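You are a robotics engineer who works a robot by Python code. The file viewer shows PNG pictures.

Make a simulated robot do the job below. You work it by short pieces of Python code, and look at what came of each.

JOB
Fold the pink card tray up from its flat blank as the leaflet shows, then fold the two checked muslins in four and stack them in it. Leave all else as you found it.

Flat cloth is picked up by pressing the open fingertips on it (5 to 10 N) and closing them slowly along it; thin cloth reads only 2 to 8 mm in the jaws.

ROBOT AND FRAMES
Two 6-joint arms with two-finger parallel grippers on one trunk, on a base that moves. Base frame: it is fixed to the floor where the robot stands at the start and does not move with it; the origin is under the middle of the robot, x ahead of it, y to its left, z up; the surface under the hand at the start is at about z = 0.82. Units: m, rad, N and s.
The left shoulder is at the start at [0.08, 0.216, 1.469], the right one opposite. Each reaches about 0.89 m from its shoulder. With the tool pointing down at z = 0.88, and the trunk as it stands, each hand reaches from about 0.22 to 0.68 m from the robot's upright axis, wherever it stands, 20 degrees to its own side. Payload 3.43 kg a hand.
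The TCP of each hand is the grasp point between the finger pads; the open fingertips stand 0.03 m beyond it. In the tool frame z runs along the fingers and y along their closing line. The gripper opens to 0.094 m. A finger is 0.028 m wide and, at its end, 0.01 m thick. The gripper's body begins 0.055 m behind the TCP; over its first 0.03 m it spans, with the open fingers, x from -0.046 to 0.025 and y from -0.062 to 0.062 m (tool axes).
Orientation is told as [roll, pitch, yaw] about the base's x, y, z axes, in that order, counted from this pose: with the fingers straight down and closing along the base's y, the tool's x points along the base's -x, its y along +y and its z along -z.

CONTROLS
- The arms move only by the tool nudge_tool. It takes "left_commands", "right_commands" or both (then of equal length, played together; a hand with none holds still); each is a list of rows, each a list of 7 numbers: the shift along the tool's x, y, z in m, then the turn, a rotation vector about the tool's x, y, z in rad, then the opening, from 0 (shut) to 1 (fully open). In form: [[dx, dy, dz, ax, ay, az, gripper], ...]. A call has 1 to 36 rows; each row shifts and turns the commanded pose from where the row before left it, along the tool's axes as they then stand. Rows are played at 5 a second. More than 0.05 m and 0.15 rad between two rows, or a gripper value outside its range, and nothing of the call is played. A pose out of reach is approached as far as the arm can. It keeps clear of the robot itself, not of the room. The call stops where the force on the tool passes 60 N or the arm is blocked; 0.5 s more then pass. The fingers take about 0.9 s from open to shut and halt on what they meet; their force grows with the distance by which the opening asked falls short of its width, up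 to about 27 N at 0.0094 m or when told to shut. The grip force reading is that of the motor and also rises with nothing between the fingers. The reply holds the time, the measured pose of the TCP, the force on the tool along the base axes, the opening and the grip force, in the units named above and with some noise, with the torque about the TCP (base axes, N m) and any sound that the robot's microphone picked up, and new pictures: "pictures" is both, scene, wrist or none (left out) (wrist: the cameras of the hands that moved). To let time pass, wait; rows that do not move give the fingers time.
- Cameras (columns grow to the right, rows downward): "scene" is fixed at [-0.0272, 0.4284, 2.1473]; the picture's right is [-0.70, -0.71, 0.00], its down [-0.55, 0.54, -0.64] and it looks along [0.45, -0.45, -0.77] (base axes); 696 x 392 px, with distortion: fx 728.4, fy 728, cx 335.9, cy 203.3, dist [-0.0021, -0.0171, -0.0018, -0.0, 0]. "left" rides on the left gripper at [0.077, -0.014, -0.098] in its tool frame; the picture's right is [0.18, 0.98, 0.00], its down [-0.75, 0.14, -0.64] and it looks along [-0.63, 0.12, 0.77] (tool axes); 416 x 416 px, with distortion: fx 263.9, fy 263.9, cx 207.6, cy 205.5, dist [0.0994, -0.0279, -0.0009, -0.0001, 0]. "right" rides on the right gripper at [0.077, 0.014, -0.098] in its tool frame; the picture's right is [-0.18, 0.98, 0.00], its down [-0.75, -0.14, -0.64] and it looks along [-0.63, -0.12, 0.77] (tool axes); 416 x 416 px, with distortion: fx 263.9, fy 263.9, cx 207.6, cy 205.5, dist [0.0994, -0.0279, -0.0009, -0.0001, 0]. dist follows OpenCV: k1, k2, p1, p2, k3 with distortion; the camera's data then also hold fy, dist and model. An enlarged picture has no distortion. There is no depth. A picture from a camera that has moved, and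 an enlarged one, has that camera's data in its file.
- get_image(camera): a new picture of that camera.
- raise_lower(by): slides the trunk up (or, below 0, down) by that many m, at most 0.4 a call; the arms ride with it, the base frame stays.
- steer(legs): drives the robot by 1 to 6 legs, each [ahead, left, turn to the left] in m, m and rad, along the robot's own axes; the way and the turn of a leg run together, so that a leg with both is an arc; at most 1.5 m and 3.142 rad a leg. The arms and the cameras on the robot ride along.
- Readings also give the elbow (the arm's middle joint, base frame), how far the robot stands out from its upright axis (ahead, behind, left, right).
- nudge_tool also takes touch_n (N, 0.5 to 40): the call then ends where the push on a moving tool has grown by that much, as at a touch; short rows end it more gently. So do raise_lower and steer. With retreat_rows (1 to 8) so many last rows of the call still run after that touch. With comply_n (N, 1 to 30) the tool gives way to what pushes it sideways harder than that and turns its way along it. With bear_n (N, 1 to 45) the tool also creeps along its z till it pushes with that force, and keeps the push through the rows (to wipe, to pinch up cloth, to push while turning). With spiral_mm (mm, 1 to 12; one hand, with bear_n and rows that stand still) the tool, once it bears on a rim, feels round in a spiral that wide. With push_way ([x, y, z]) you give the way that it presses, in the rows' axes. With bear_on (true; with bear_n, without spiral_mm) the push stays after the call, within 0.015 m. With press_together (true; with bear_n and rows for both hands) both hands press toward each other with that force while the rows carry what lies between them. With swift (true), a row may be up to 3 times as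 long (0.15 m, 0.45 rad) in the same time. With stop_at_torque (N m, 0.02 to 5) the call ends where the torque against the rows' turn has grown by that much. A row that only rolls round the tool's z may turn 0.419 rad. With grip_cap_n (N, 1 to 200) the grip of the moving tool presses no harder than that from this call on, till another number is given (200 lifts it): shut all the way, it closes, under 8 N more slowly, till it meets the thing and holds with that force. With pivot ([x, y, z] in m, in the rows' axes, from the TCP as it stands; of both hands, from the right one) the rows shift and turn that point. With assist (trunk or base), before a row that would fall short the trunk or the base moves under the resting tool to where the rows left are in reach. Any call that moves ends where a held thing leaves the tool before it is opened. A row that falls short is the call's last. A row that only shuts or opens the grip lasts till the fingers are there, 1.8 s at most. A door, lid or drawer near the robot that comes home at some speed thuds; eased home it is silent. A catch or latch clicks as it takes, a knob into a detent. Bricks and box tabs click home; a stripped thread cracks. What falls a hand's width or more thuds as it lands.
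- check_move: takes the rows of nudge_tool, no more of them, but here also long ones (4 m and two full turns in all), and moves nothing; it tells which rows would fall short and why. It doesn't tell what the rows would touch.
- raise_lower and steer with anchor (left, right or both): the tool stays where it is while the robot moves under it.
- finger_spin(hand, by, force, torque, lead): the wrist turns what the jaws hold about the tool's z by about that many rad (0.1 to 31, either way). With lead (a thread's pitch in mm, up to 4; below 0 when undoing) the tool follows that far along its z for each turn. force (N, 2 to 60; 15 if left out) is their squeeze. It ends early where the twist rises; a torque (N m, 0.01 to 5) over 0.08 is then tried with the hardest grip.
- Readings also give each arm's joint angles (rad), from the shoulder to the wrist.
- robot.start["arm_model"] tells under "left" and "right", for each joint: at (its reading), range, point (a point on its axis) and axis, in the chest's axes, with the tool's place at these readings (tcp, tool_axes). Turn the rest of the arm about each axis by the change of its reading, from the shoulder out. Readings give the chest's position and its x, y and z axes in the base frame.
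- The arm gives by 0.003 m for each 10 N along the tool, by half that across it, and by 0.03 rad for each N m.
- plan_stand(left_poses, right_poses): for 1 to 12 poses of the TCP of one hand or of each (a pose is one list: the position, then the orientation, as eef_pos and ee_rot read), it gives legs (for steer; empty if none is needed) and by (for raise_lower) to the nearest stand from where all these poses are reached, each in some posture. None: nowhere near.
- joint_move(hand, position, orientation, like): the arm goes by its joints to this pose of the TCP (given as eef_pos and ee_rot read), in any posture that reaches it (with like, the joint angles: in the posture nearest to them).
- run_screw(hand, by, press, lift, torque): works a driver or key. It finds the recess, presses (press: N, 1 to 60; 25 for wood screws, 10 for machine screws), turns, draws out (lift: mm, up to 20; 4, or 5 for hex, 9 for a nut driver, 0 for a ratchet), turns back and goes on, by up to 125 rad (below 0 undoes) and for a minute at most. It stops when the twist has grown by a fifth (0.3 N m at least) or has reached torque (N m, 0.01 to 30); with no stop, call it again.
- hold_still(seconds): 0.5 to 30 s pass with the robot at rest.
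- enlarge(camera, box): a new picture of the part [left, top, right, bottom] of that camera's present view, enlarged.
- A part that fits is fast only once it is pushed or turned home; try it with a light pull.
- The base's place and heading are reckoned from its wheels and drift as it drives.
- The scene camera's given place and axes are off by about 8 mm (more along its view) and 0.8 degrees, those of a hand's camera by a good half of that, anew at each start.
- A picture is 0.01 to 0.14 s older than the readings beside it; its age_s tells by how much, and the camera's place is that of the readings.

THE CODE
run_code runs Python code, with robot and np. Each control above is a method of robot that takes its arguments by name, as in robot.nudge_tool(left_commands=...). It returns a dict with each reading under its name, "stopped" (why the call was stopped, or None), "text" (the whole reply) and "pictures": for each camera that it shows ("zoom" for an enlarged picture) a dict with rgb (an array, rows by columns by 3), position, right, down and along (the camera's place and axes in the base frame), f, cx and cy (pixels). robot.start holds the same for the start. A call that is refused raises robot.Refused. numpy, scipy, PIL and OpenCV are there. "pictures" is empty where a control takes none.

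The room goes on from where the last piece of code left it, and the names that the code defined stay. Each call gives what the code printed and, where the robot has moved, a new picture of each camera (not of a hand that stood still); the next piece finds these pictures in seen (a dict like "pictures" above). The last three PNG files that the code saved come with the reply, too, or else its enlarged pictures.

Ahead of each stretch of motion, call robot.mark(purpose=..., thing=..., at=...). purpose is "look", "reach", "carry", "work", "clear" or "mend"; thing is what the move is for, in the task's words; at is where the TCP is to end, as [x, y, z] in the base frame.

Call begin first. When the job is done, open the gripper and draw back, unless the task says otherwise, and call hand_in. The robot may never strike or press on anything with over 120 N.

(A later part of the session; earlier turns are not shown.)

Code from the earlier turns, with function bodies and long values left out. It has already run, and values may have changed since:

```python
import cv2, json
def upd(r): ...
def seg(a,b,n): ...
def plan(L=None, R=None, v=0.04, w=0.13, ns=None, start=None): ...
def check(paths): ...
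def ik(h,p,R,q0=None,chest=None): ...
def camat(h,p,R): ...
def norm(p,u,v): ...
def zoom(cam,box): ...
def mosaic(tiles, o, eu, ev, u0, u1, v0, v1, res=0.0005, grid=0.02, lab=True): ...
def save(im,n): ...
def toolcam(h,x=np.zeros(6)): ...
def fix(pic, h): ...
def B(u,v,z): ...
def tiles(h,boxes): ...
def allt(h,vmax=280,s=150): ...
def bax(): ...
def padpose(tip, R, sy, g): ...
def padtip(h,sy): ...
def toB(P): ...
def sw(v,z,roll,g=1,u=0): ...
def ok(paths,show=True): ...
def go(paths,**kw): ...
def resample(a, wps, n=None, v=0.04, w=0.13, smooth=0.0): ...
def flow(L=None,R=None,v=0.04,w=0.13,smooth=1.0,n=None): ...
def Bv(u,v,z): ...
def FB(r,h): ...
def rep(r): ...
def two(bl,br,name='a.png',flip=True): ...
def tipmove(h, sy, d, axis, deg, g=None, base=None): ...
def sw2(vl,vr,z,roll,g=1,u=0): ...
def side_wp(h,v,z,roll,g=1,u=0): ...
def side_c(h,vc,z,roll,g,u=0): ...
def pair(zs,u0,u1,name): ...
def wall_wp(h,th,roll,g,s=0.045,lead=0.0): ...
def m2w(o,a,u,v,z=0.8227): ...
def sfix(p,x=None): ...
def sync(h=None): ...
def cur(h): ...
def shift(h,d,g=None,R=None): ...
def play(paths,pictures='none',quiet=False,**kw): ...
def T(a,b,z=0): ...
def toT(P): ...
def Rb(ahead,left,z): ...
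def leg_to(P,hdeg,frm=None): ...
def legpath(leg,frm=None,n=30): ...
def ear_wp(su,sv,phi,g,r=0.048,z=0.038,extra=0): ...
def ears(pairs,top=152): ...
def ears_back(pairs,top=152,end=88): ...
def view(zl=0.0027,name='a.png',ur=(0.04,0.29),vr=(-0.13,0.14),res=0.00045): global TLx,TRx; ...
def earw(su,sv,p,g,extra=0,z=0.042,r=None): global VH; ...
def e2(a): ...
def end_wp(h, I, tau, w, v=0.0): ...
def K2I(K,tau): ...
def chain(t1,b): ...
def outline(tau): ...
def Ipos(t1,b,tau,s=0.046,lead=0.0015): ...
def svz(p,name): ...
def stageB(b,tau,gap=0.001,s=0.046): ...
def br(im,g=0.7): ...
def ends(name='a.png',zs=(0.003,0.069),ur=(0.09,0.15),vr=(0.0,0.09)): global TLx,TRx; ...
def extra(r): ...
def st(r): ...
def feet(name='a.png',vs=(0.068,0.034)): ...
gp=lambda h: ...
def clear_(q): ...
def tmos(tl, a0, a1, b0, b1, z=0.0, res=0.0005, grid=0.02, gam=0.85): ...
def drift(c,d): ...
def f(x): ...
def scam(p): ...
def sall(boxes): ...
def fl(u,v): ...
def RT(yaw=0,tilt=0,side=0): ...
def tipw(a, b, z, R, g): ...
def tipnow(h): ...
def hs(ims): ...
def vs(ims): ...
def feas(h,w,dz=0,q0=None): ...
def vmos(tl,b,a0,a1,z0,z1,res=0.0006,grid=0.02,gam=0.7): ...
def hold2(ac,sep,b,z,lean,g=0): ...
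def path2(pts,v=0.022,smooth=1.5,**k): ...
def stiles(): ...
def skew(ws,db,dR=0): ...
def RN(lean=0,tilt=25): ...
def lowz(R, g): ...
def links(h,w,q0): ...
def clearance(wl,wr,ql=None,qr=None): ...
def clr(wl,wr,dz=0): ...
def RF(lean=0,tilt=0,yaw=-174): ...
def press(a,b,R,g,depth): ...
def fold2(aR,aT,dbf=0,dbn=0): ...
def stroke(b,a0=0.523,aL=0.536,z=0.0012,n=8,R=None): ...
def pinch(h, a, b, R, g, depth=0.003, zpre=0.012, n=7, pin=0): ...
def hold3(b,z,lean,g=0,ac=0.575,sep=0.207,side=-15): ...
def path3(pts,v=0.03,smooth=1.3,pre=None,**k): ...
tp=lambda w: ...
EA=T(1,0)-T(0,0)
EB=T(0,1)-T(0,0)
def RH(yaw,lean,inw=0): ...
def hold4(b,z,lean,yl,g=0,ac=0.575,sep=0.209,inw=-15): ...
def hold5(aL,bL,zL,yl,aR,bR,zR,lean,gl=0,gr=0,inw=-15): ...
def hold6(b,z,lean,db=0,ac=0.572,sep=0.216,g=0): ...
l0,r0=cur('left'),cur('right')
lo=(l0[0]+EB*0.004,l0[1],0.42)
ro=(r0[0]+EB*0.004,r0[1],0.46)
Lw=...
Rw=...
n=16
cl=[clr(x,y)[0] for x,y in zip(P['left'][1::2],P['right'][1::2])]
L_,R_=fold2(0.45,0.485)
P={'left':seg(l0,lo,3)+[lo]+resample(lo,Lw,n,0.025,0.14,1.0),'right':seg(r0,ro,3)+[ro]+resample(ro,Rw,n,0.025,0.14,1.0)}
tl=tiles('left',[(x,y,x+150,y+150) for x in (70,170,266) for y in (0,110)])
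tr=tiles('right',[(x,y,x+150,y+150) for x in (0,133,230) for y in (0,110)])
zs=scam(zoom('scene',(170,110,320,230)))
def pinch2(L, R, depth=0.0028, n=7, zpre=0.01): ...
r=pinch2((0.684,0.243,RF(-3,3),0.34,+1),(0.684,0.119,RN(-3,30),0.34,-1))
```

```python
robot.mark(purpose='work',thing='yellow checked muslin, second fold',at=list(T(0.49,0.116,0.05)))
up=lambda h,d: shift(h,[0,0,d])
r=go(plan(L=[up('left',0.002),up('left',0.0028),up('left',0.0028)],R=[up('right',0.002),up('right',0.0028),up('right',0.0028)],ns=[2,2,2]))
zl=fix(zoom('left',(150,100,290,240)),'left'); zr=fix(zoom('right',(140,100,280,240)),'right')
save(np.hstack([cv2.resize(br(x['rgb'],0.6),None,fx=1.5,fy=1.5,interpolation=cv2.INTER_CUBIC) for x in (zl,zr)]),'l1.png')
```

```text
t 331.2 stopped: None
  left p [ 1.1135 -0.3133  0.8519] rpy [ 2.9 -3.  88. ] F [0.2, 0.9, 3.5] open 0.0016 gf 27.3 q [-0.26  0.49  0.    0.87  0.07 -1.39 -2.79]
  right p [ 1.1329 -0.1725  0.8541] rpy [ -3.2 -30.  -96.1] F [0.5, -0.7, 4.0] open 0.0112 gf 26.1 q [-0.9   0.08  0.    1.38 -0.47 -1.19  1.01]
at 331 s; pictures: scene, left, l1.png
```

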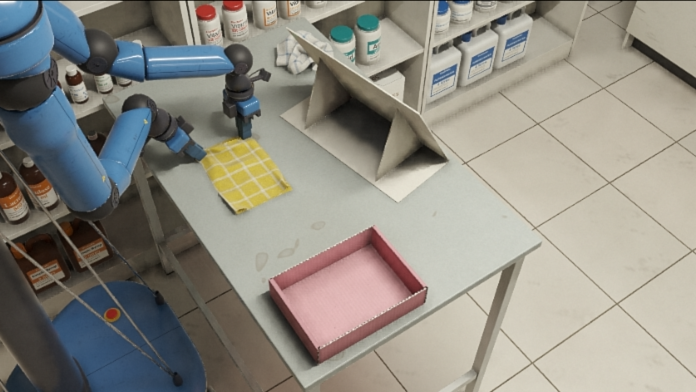

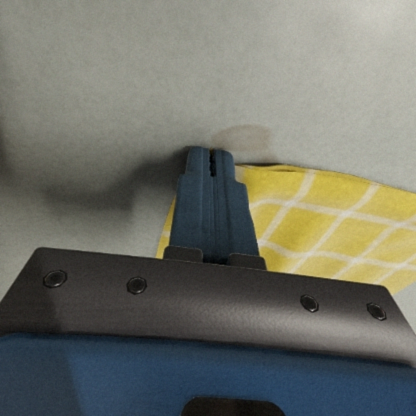

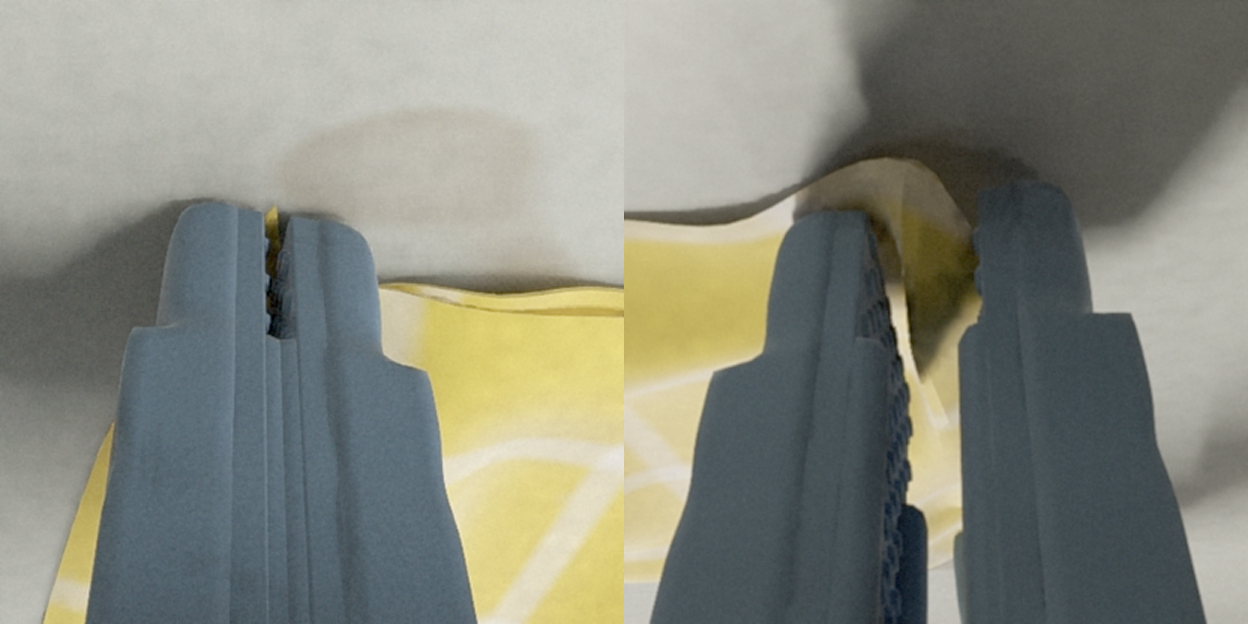

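```python
Lw=[tipw(0.667,0.2435,0.012,RF(-3,3),0),tipw(0.648,0.243,0.05,RF(0,6),0)]
Rw=[tipw(0.668,0.119,0.018,RN(-3,30),0),tipw(0.648,0.119,0.055,RN(0,33),0)]
r=go(plan(L=Lw,R=Rw,v=[0.004,0.018]))
zl=fix(zoom('left',(110,60,330,280)),'left'); zr=fix(zoom('right',(90,40,310,260)),'right')
save(np.hstack([cv2.resize(br(x['rgb'],0.6),None,fx=1.5,fy=1.5,interpolation=cv2.INTER_CUBIC) for x in (zl,zr)]),'l1.png')
zs=scam(zoom('scene',(170,110,320,230))); save(br(zs['rgb'],0.8),'s1.png')
```

```text
t 332.9 stopped: None
  left p [ 1.0916 -0.3095  0.9   ] rpy [-0.2 -5.7 88.2] F [-0.9, -1.8, 0.6] open 0.0016 gf 26.5 q [-0.32  0.51  0.    0.99  0.04 -1.59 -2.72]
  right p [ 1.1109 -0.168   0.8999] rpy [  0.3 -33.  -97.9] F [1.1, 0.7, 1.2] open 0.0112 gf 26.4 q [-0.87 -0.03  0.    1.63 -0.45 -1.24  0.94]
at 333 s; pictures: scene, right, left, l1.png, s1.png
```

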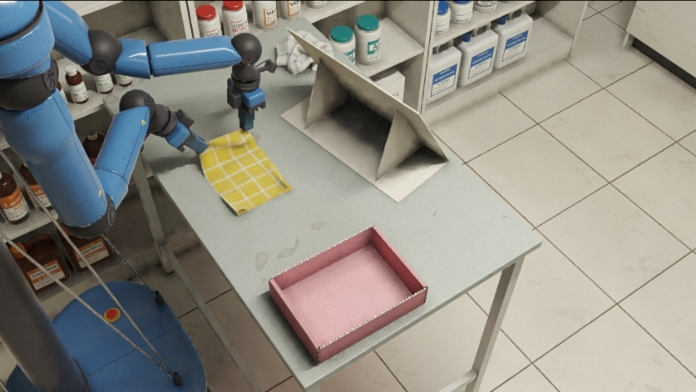

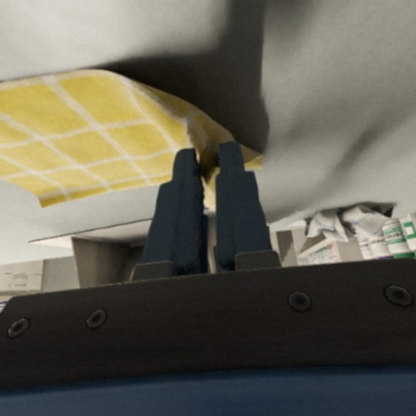

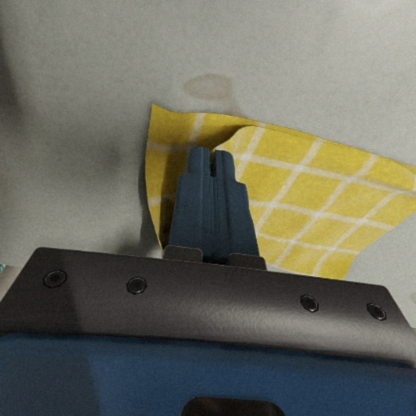

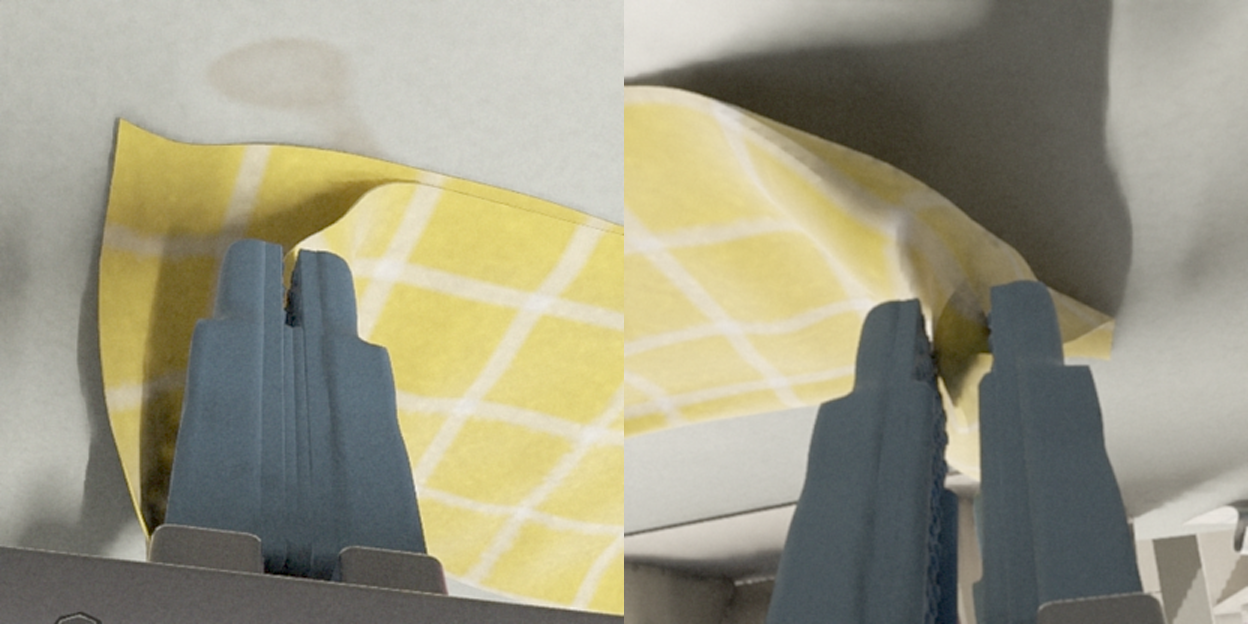

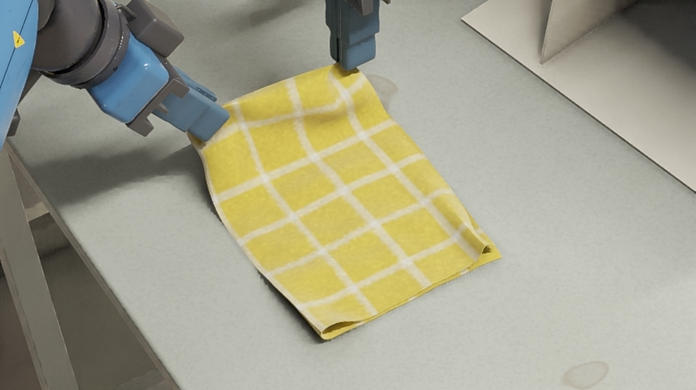

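```python
tl=tiles('left',[(x,y,x+130,y+130) for x in (110,220) for y in (60,170)])
save(np.hstack([tmos(tl,0.58,0.73,0.12,0.29,z=0.001,res=0.0003,grid=0.01),tmos(tl,0.58,0.73,0.12,0.29,z=0.01,res=0.0003,grid=0.01)]),'m.png')
zr=fix(zoom('right',(200,100,310,210)),'right'); save(cv2.resize(br(zr['rgb'],0.6),None,fx=1.5,fy=1.5,interpolation=cv2.INTER_CUBIC),'r1.png')
```

```text
at 333 s; pictures: m.png, r1.png
```

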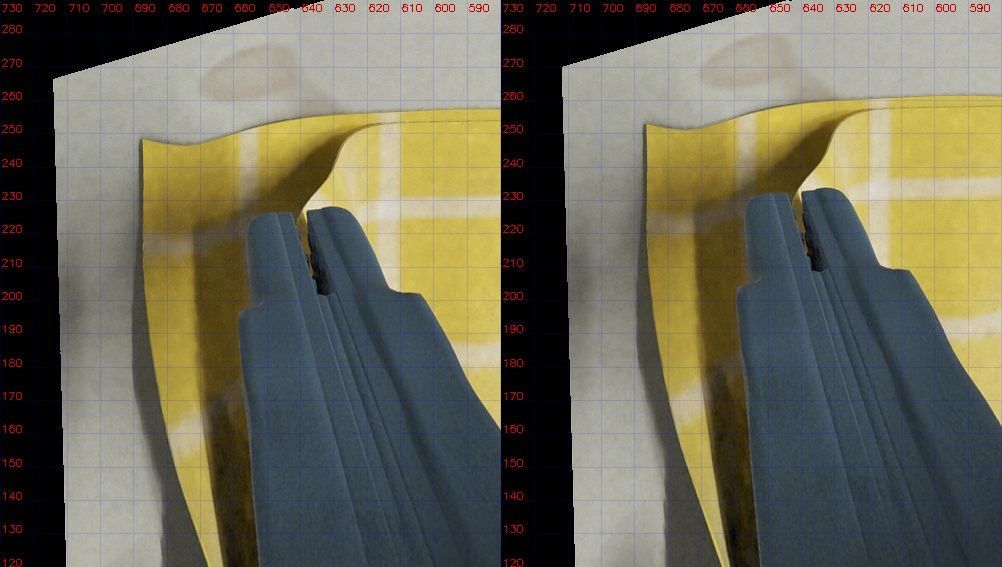

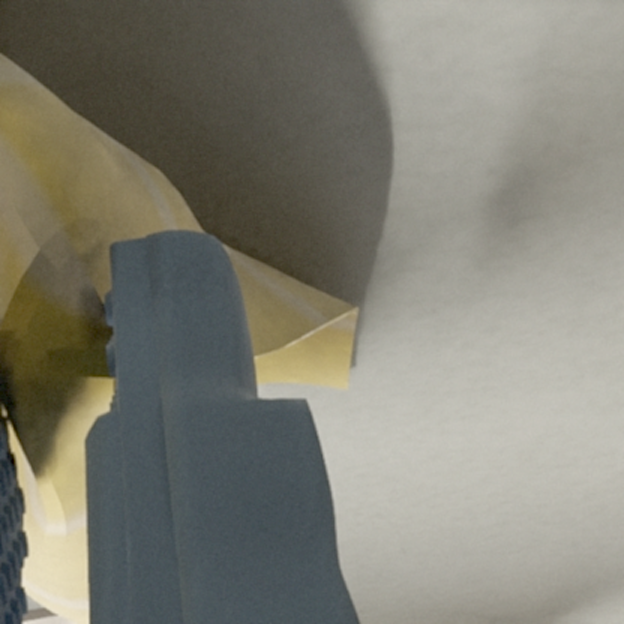

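```python
robot.mark(purpose='mend',thing='far corner of the yellow muslin, lower layer missed',at=list(T(0.672,0.234,0.027)))
Q=RF(-3,3)
r=go(plan(L=[tipw(0.662,0.236,0.02,Q,0),tipw(0.672,0.234,0.018,Q,0.45),tipw(0.672,0.234,0.016,Q,0.45)],v=0.015,ns=[2,3,1]),quiet=True)
zl=fix(zoom('left',(110,60,330,280)),'left'); a_=cv2.resize(br(zl['rgb'],0.6),None,fx=1.5,fy=1.5,interpolation=cv2.INTER_CUBIC)
r=pinch('left',0.672,0.234,Q,0.45,depth=0.003,zpre=0.01,n=8)
zl=fix(zoom('left',(130,80,310,260)),'left'); save(np.hstack([a_,cv2.resize(br(zl['rgb'],0.6),None,fx=1.5,fy=1.5,interpolation=cv2.INTER_CUBIC)]),'l1.png')
```

```text
pressed [1.3, 2.2, 7.7] [0.6712 0.2345 0.0018]
t 344.6 stopped: None
  left p [ 1.1184 -0.3038  0.8517] rpy [ 2.8 -3.  87.9] F [0.0, -0.9, 5.0] open 0.0068 gf 2.9 q [-0.26  0.44  0.    0.94  0.07 -1.42 -2.79]
  extra: []
[0.6711 0.2351 0.0014]
at 345 s; pictures: scene, left, l1.png
```

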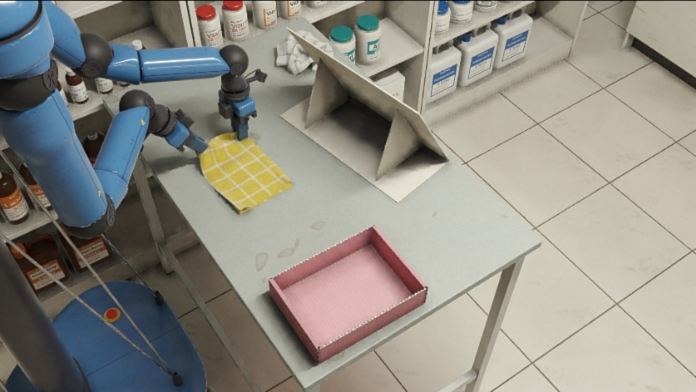

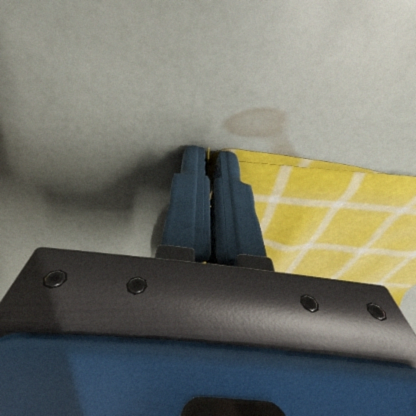

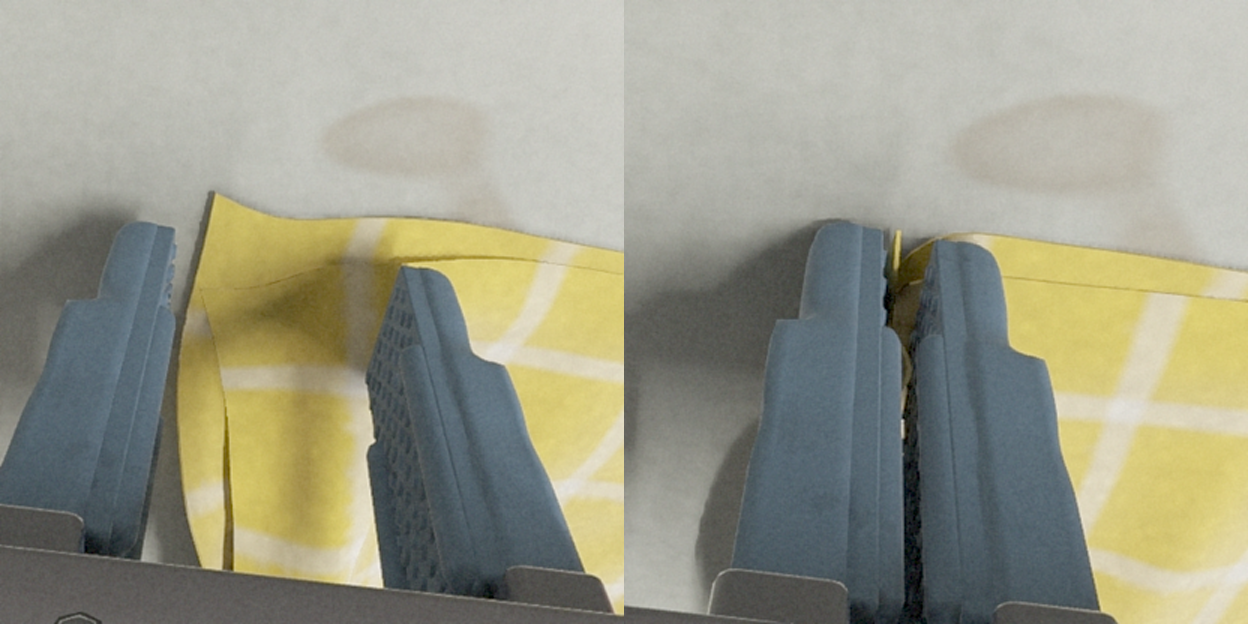

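```python
robot.mark(purpose='work',thing='yellow checked muslin, second fold',at=list(T(0.49,0.24,0.05)))
r=go(plan(L=[up('left',0.002),up('left',0.0028),up('left',0.0028)],ns=[2,1,2]))
if r['left_grip_force']>15:
    r=go(plan(L=[tipw(0.669,0.236,0.012,RF(-3,3),0),tipw(0.650,0.239,0.05,RF(0,6),0)],v=[0.004,0.018]))
zl=fix(zoom('left',(110,60,330,280)),'left'); save(cv2.resize(br(zl['rgb'],0.6),None,fx=1.5,fy=1.5,interpolation=cv2.INTER_CUBIC),'l1.png')
zs=scam(zoom('scene',(170,110,320,230))); save(br(zs['rgb'],0.8),'s1.png')
save(tmos([zs],0.42,0.72,0.06,0.30,z=0.002,res=0.0004),'m.png')
```

```text
t 345.7 stopped: None
  left p [ 1.1187 -0.3037  0.852 ] rpy [ 2.8 -3.1 88. ] F [1.2, -0.8, 1.3] open 0.0058 gf 27.2 q [-0.26  0.44  0.    0.95  0.06 -1.42 -2.79]
t 347.3 stopped: None
  left p [ 1.0946 -0.3069  0.8997] rpy [ 0.1 -6.1 88.2] F [0.6, -1.1, 0.1] open 0.0056 gf 26.8 q [-0.31  0.5   0.    1.    0.04 -1.6  -2.72]
at 348 s; pictures: scene, left, l1.png, s1.png, m.png
```

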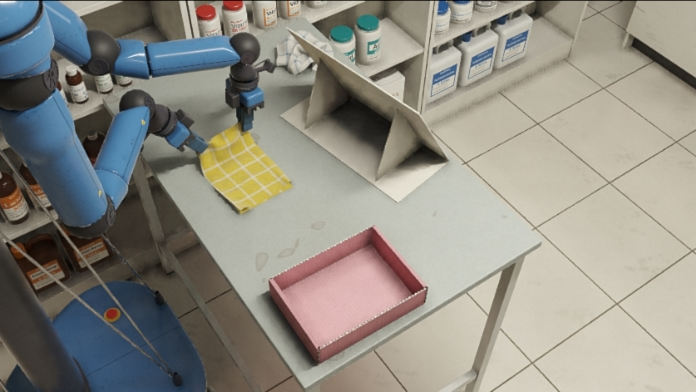

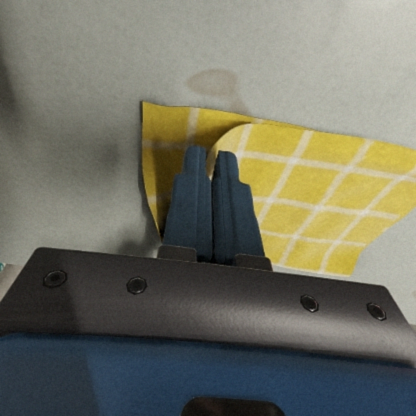

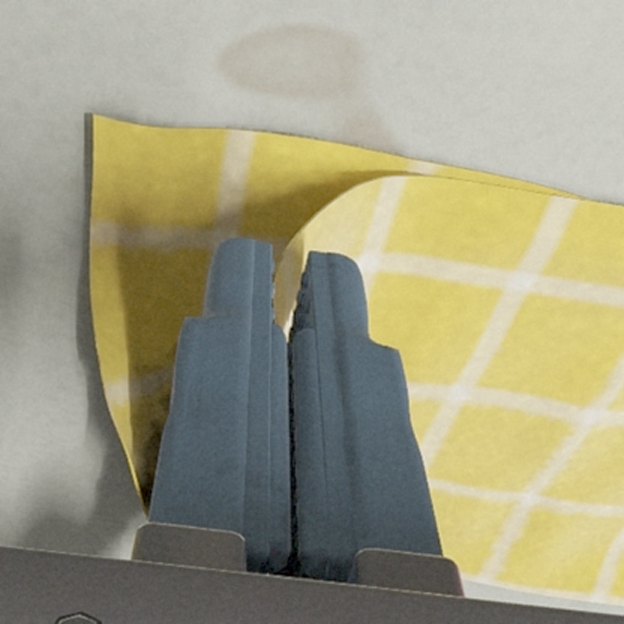

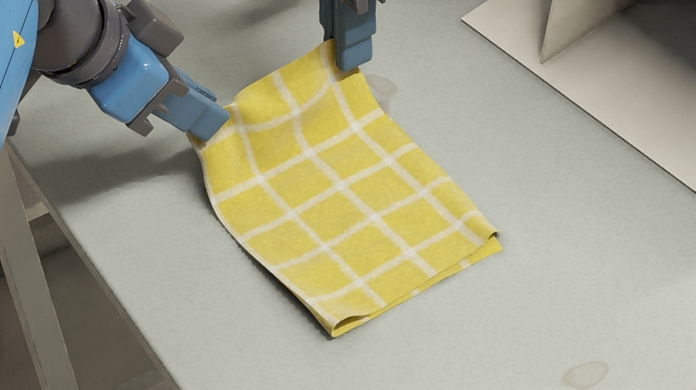

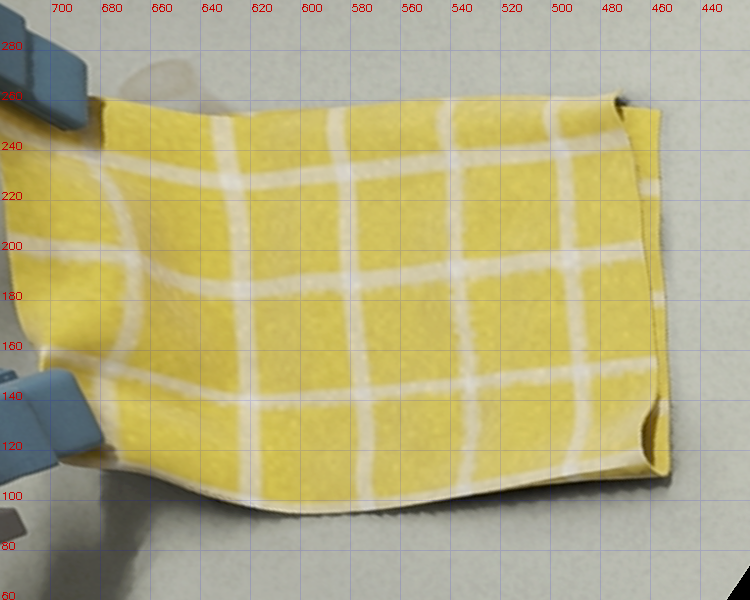

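```python
L_,R_=fold2(0.453,0.484,dbf=0.0,dbn=0.006)
pts=[(0.605,0.09,5,3),(0.56,0.09,-2,6),(0.522,0.063,-9,9),(0.503,0.035,-13,11),(0.495,0.018,-14,12)]
L_=[tipw(a,0.24,z,RF(l,t),0) for a,z,l,t in pts]; R_=R_[1:]
print([clr(x,y)[0] for x,y in zip(L_,R_)])
r=go(flow(L=L_,R=R_,v=0.028,smooth=1.0)); extra(r)
zl=fix(zoom('left',(0,0,300,300)),'left'); zr=fix(zoom('right',(116,0,416,300)),'right')
save(np.hstack([cv2.resize(br(x['rgb'],0.7),None,fx=1.5,fy=1.5,interpolation=cv2.INTER_CUBIC) for x in (zl,zr)]),'l1.png')
zs=scam(zoom('scene',(170,110,320,230))); save(br(zs['rgb'],0.8),'s1.png')
```

```text
[0.025, 0.066, 0.095, 0.095, 0.094]
CHECK: left hand would fall short: row 8 (row 8: the arm is stretched; short by 0.027 m and 0.052 rad; the last pose is in reach with the trunk moved by -0.15 m; with assist the robot looks for a place from which the rows are in reach)
Traceback (most recent call last):
  File "code149", line 5, in <module>
    r=go(flow(L=L_,R=R_,v=0.028,smooth=1.0)); extra(r)
  File "code15", line 10, in go
    if not ok(paths): raise RuntimeError('not in reach')
                      ^^^^^^^^^^^^^^^^^^^^^^^^^^^^^^^^^^
RuntimeError: not in reach
at 348 s; pictures: scene
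```

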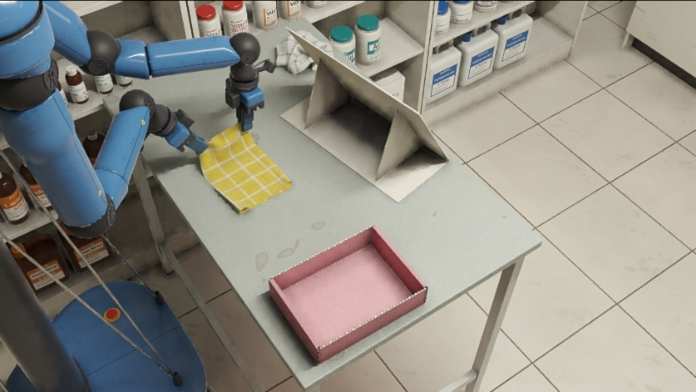

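```python
pts=[(0.605,0.09,0,5),(0.56,0.09,0,-2),(0.522,0.063,0,-9),(0.503,0.035,0,-13),(0.495,0.018,0,-14)]
L_=[tipw(a,0.24,z,RF(l,t),0) for a,z,l,t in pts]
print([clr(x,y)[0] for x,y in zip(L_,R_)])
r=go(flow(L=L_,R=R_,v=0.028,smooth=1.0)); extra(r)
zl=fix(zoom('left',(0,0,300,300)),'left'); zr=fix(zoom('right',(116,0,416,300)),'right')
save(np.hstack([cv2.resize(br(x['rgb'],0.7),None,fx=1.5,fy=1.5,interpolation=cv2.INTER_CUBIC) for x in (zl,zr)]),'l1.png')
zs=scam(zoom('scene',(170,110,320,230))); save(br(zs['rgb'],0.8),'s1.png')
```

```text
[0.036, 0.047, 0.053, 0.047, 0.042]
t 349.7 stopped: None
  left p [ 0.9414 -0.2763  0.8667] rpy [ 0.1 14.  88.1] F [-0.3, 0.6, 0.8] open 0.0056 gf 26.6 q [-0.66  0.57  0.    0.76 -0.18 -1.16 -2.32]
  right p [ 0.9428 -0.152   0.8676] rpy [  13.4  -25.6 -103.8] F [-0.8, 1.6, 0.6] open 0.0112 gf 25.9 q [-0.23 -0.26  0.    1.78  0.1  -1.02  0.25]
  extra: []
at 350 s; pictures: scene, right, left, l1.png, s1.png
```

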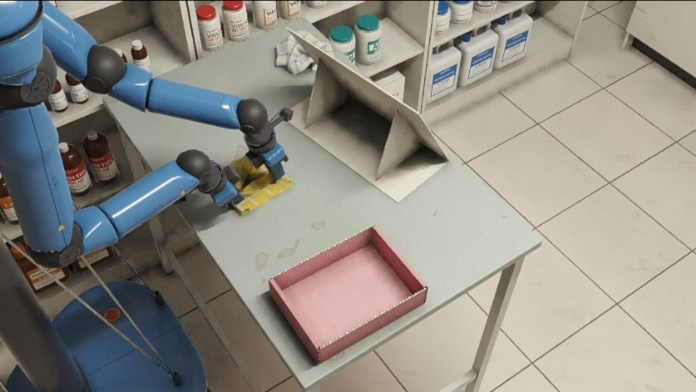

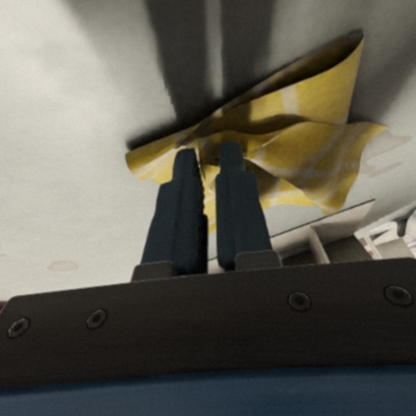

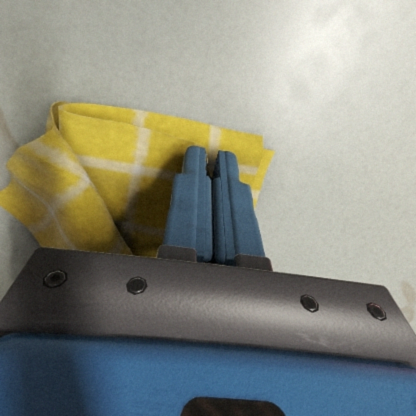

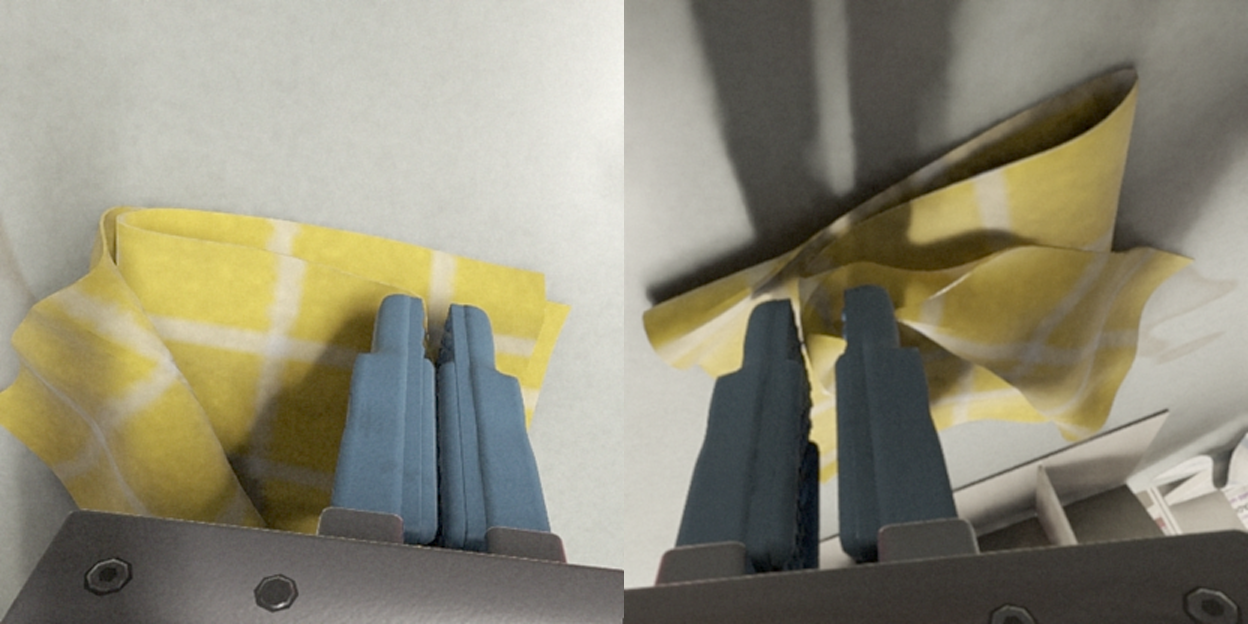

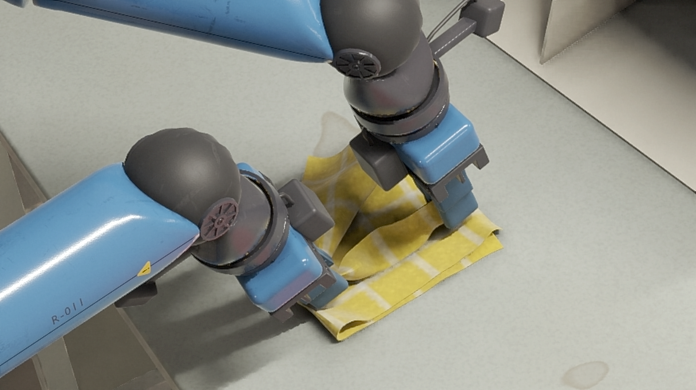

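```python
l0=cur('left'); lo=(l0[0]-EA*0.006,l0[1],0.45)
Lw=[tipw(0.492,0.243,0.055,RF(0,-10),0.45),tipw(0.56,0.24,0.075,RF(0,-2,-165),0.42),tipw(0.615,0.228,0.06,RF(0,0,-150),0.40)]
P={'left':seg(l0,lo,3)+[lo]+resample(lo,Lw,None,0.025,0.14,1.0)}
print([clr(x,cur('right'))[0] for x in P['left'][::2]])
robot.mark(purpose='mend',thing='outer corner of the yellow muslin left behind',at=list(Lw[-1][0]))
r=go(P); extra(r)
tl=tiles('left',[(x,y,x+150,y+150) for x in (70,170,266) for y in (0,120)])
save(tmos(tl,0.44,0.68,0.08,0.30,z=0.004,res=0.0003,grid=0.01),'m.png')
zl=fix(zoom('left',(116,0,416,300)),'left'); zr=fix(zoom('right',(216,0,416,230)),'right')
save(np.hstack([cv2.resize(br(x['rgb'],0.7),None,fx=1.5,fy=1.5,interpolation=cv2.INTER_CUBIC) for x in (zl,zr)]),'l1.png')
zs=scam(zoom('scene',(190,135,320,225))); save(br(zs['rgb'],0.8),'s1.png')
```

```text
[0.042, 0.042, 0.051, 0.071, 0.087, 0.104]
t 353.0 stopped: None
  left p [ 1.062  -0.2876  0.91  ] rpy [  0.   0. 112.] F [0.7, -0.7, 1.3] open 0.0365 gf 0.0 q [-0.41  0.42  0.    1.17  0.   -1.59 -2.21]
  extra: []
at 353 s; pictures: scene, left, m.png, l1.png, s1.png
```

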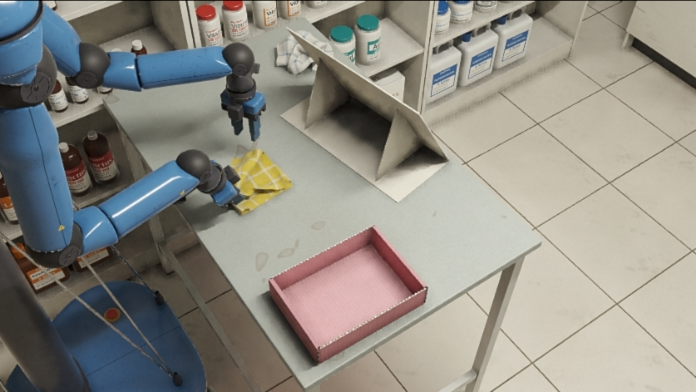

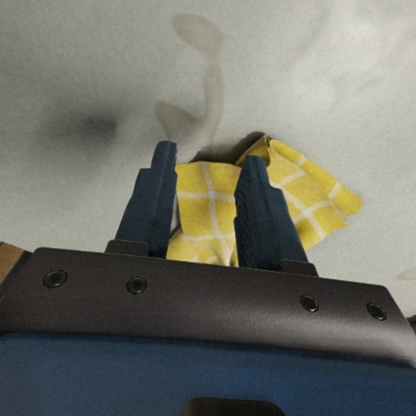

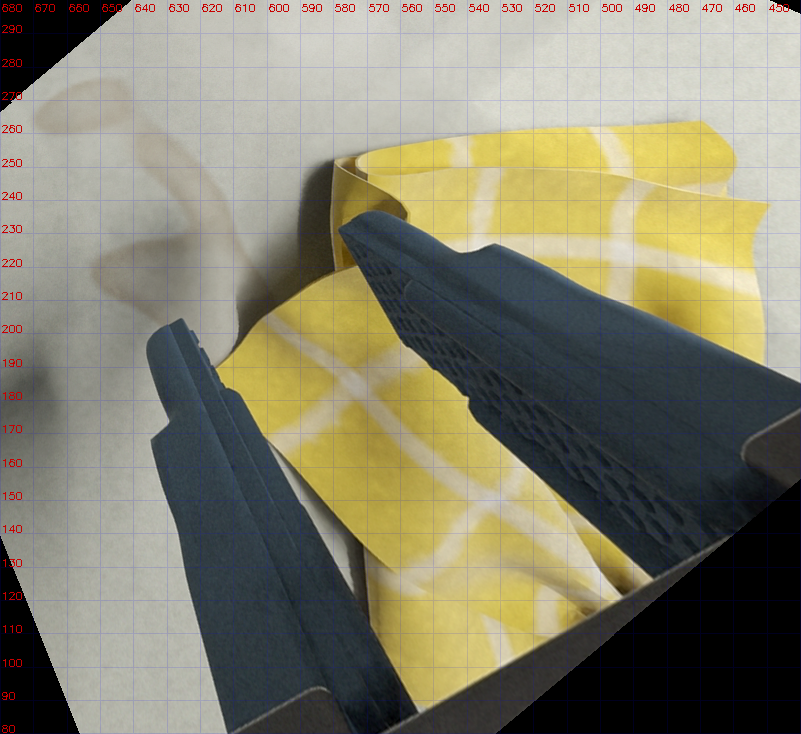

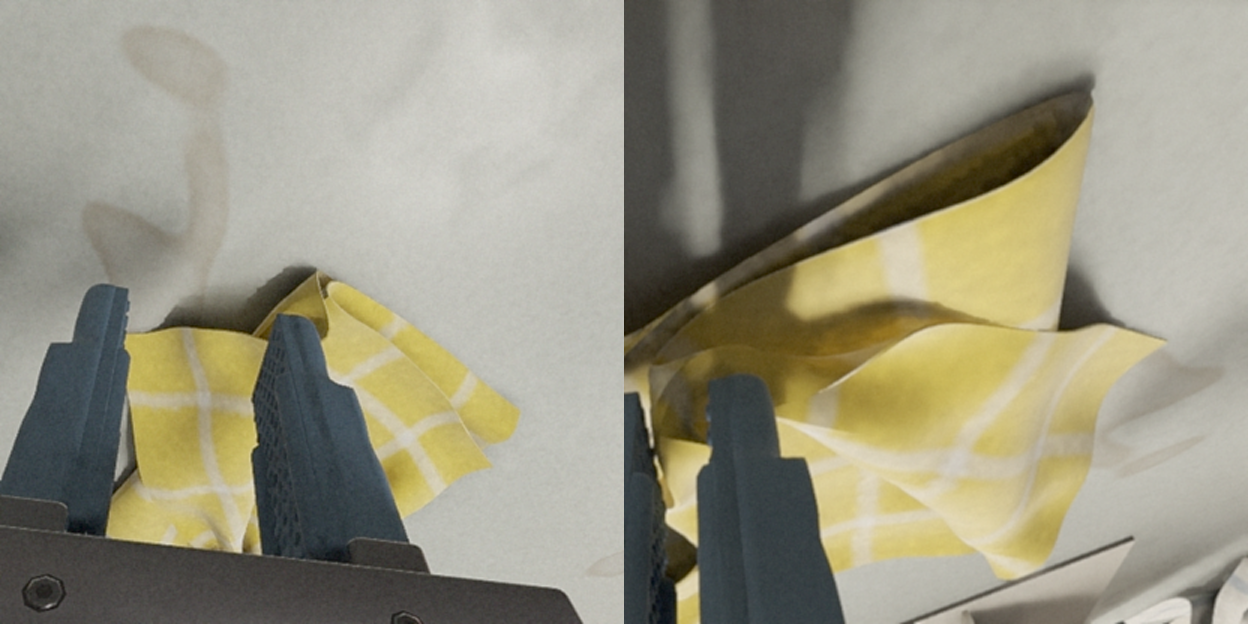

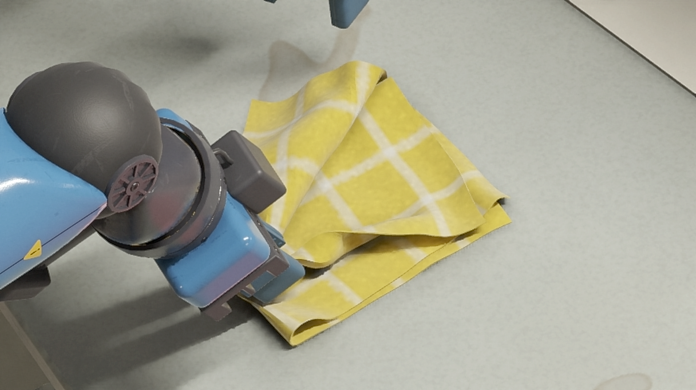

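```python
Q=RT(-142,0,2)
r=pinch('left',0.605,0.187,Q,0.29,depth=0.0028,n=6)
r=go(plan(L=[up('left',0.002),up('left',0.003)],ns=[2,2]))
if r['left_grip_force']>15 and r['left_opening']>0.0008:
    Lw=[tipw(0.585,0.197,0.045,RT(-148,0,0),0),tipw(0.545,0.224,0.068,RF(0,-6,-160),0),tipw(0.502,0.243,0.048,RF(0,-12,-171),0),tipw(0.482,0.245,0.018,RF(0,-14),0)]
    w0=up('left',0.008)
    P={'left':seg(cur('left'),w0,2)+resample(w0,Lw,None,0.022,0.13,1.0)}
    print([clr(x,cur('right'))[0] for x in P['left'][::2]])
    robot.mark(purpose='work',thing='yellow checked muslin, second fold',at=list(Lw[-1][0]))
    r=go(P); extra(r)
zl=fix(zoom('left',(0,0,300,300)),'left'); zr=fix(zoom('right',(116,0,416,300)),'right')
save(np.hstack([cv2.resize(br(x['rgb'],0.7),None,fx=1.5,fy=1.5,interpolation=cv2.INTER_CUBIC) for x in (zl,zr)]),'l1.png')
zs=scam(zoom('scene',(190,135,320,225))); save(br(zs['rgb'],0.8),'s1.png')
```

```text
pressed [1.6, 0.7, 8.6] [0.6038 0.1884 0.0012]
t 363.5 stopped: None
  left p [ 1.0584 -0.2457  0.8513] rpy [  2.2   0.2 120.2] F [0.3, -0.2, 7.7] open 0.0 gf 21.5 q [-0.45  0.32  0.    1.14  0.01 -1.42 -2.03]
  extra: []
[0.6045 0.1879 0.0009]
t 364.6 stopped: None
  left p [ 1.0585 -0.2456  0.8515] rpy [  2.1   0.2 120.2] F [0.0, 0.0, 1.1] open 0.0 gf 20.7 q [-0.46  0.32  0.    1.14  0.01 -1.42 -2.02]
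at 365 s; pictures: scene, left, l1.png, s1.png
```

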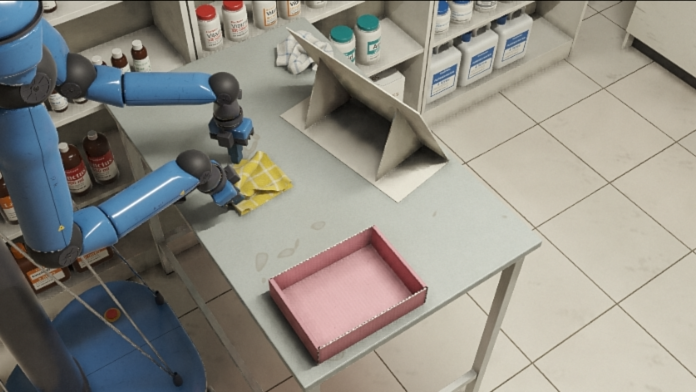

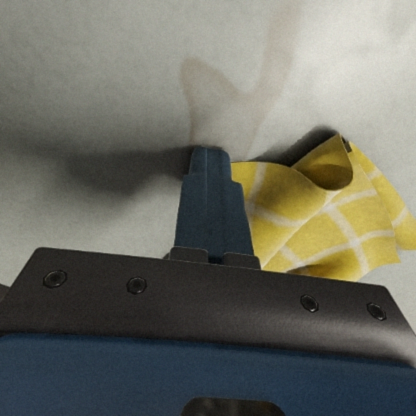

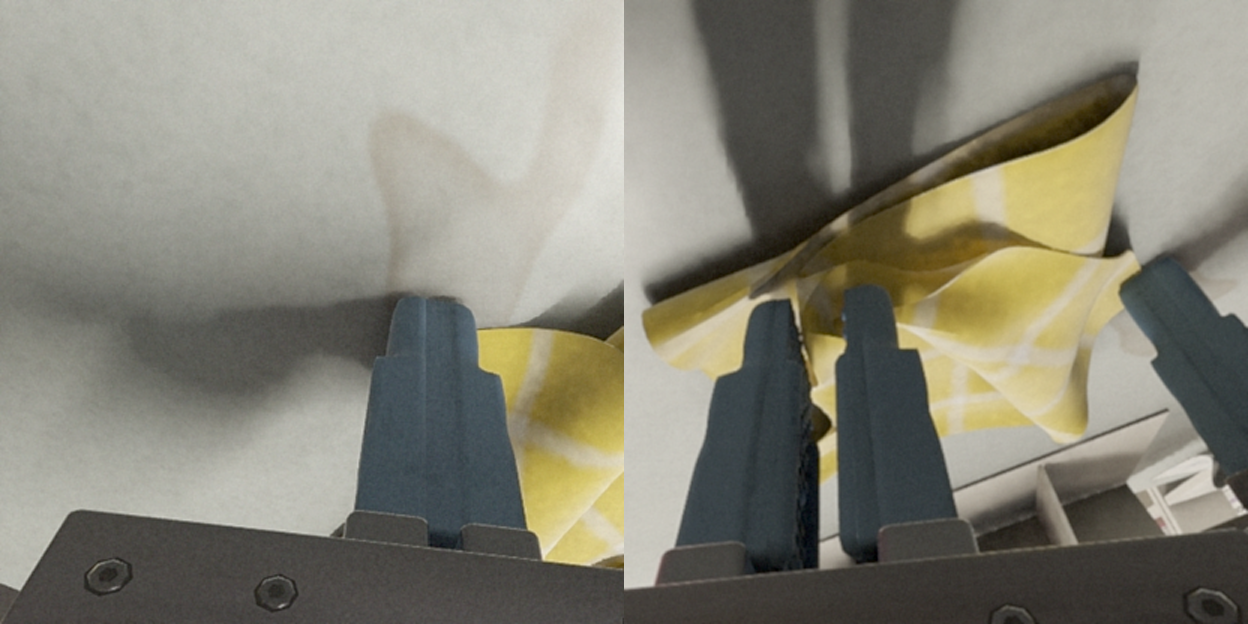

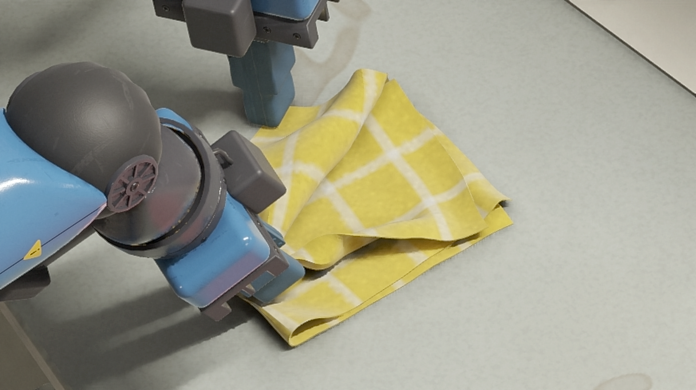

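```python
robot.mark(purpose='mend',thing='outer corner of the yellow muslin left behind',at=list(T(0.603,0.176,0.07)))
w0=up('left',0.015); w1=tipw(0.607,0.18,0.04,RT(-52,0,-3),0.51)
P={'left':seg(cur('left'),w0,2)+seg(w0,w1,11)}
print([clr(x,cur('right'))[0] for x in P['left'][::2]],clr(press(0.603,0.176,RT(-52,0,-3),0.51,0.003),cur('right')))
r=go(P)
tl=tiles('left',[(x,y,x+150,y+150) for x in (50,150,250) for y in (0,120)])
save(tmos(tl,0.52,0.68,0.10,0.27,z=0.002,res=0.0003,grid=0.01),'m.png')
zl=fix(zoom('left',(60,0,340,280)),'left'); save(cv2.resize(br(zl['rgb'],0.7),None,fx=1.7,fy=1.7,interpolation=cv2.INTER_CUBIC),'l1.png')
```

```text
[0.064, 0.068, 0.062, 0.055, 0.05, 0.047, 0.049] (0.043, 0.0, 1.1, -0.46)
t 367.6 stopped: None
  left p [ 1.0617 -0.2405  0.8902] rpy [  -2.9    0.3 -149.7] F [0.0, -1.6, 1.3] open 0.0481 gf 0.0 q [-0.44  0.32  0.    1.26  0.04 -1.61 -0.46]
at 368 s; pictures: scene, left, m.png, l1.png
```

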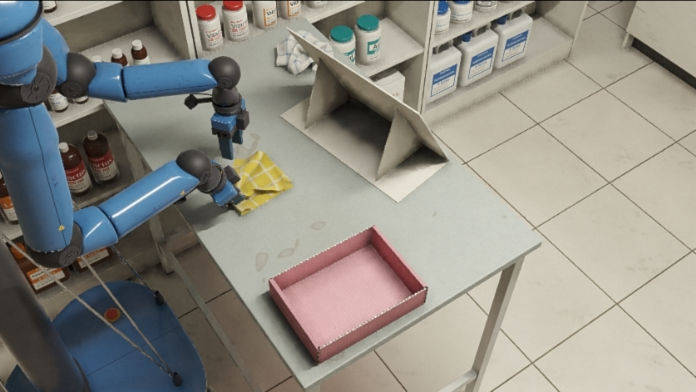

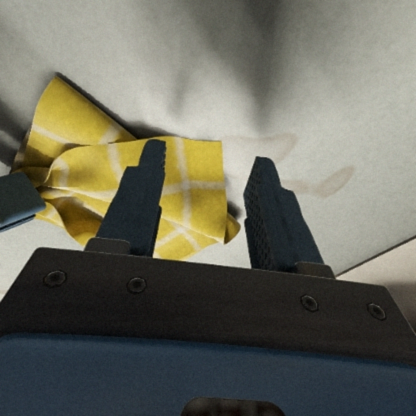

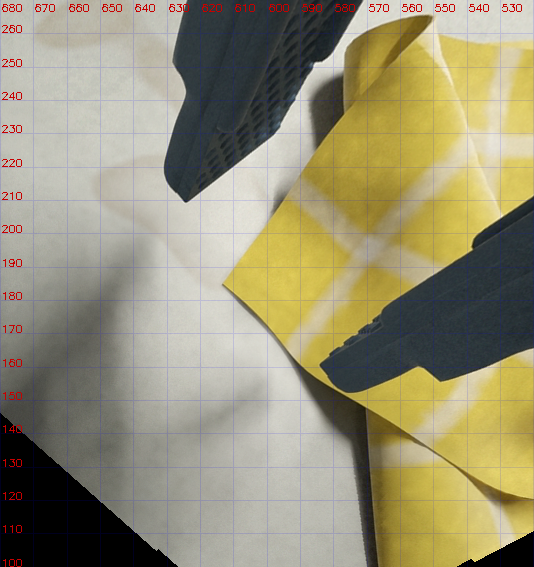

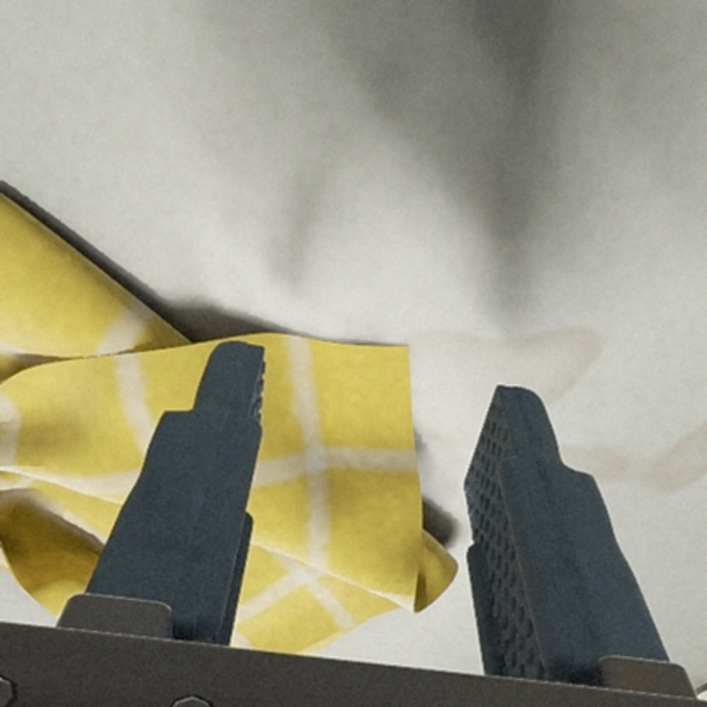

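```python
Q=RT(-47,0,-2)
r=pinch('left',0.598,0.173,Q,0.51,depth=0.003,n=8,pin=-0.7)
r=go(plan(L=[up('left',0.002),up('left',0.003)],ns=[2,2]))
zl=fix(zoom('left',(60,0,340,280)),'left'); save(cv2.resize(br(zl['rgb'],0.7),None,fx=1.7,fy=1.7,interpolation=cv2.INTER_CUBIC),'l1.png')
```

```text
pressed [0.5, 0.0, 8.4] [0.5973 0.1735 0.0015]
t 371.0 stopped: None
  left p [ 1.0428 -0.2195  0.8514] rpy [  -1.8   -0.4 -144.8] F [-0.2, -0.9, 10.6] open 0.0023 gf 4.5 q [-0.51  0.3   0.    1.16  0.03 -1.47 -0.32]
  extra: []
[0.5856 0.1627 0.001 ]
t 372.0 stopped: None
  left p [ 1.0431 -0.2191  0.8517] rpy [  -1.9   -0.1 -144.8] F [-1.0, -0.9, 2.9] open 0.0023 gf 4.6 q [-0.51  0.3   0.    1.16  0.03 -1.47 -0.32]
at 372 s; pictures: scene, left, l1.png
```

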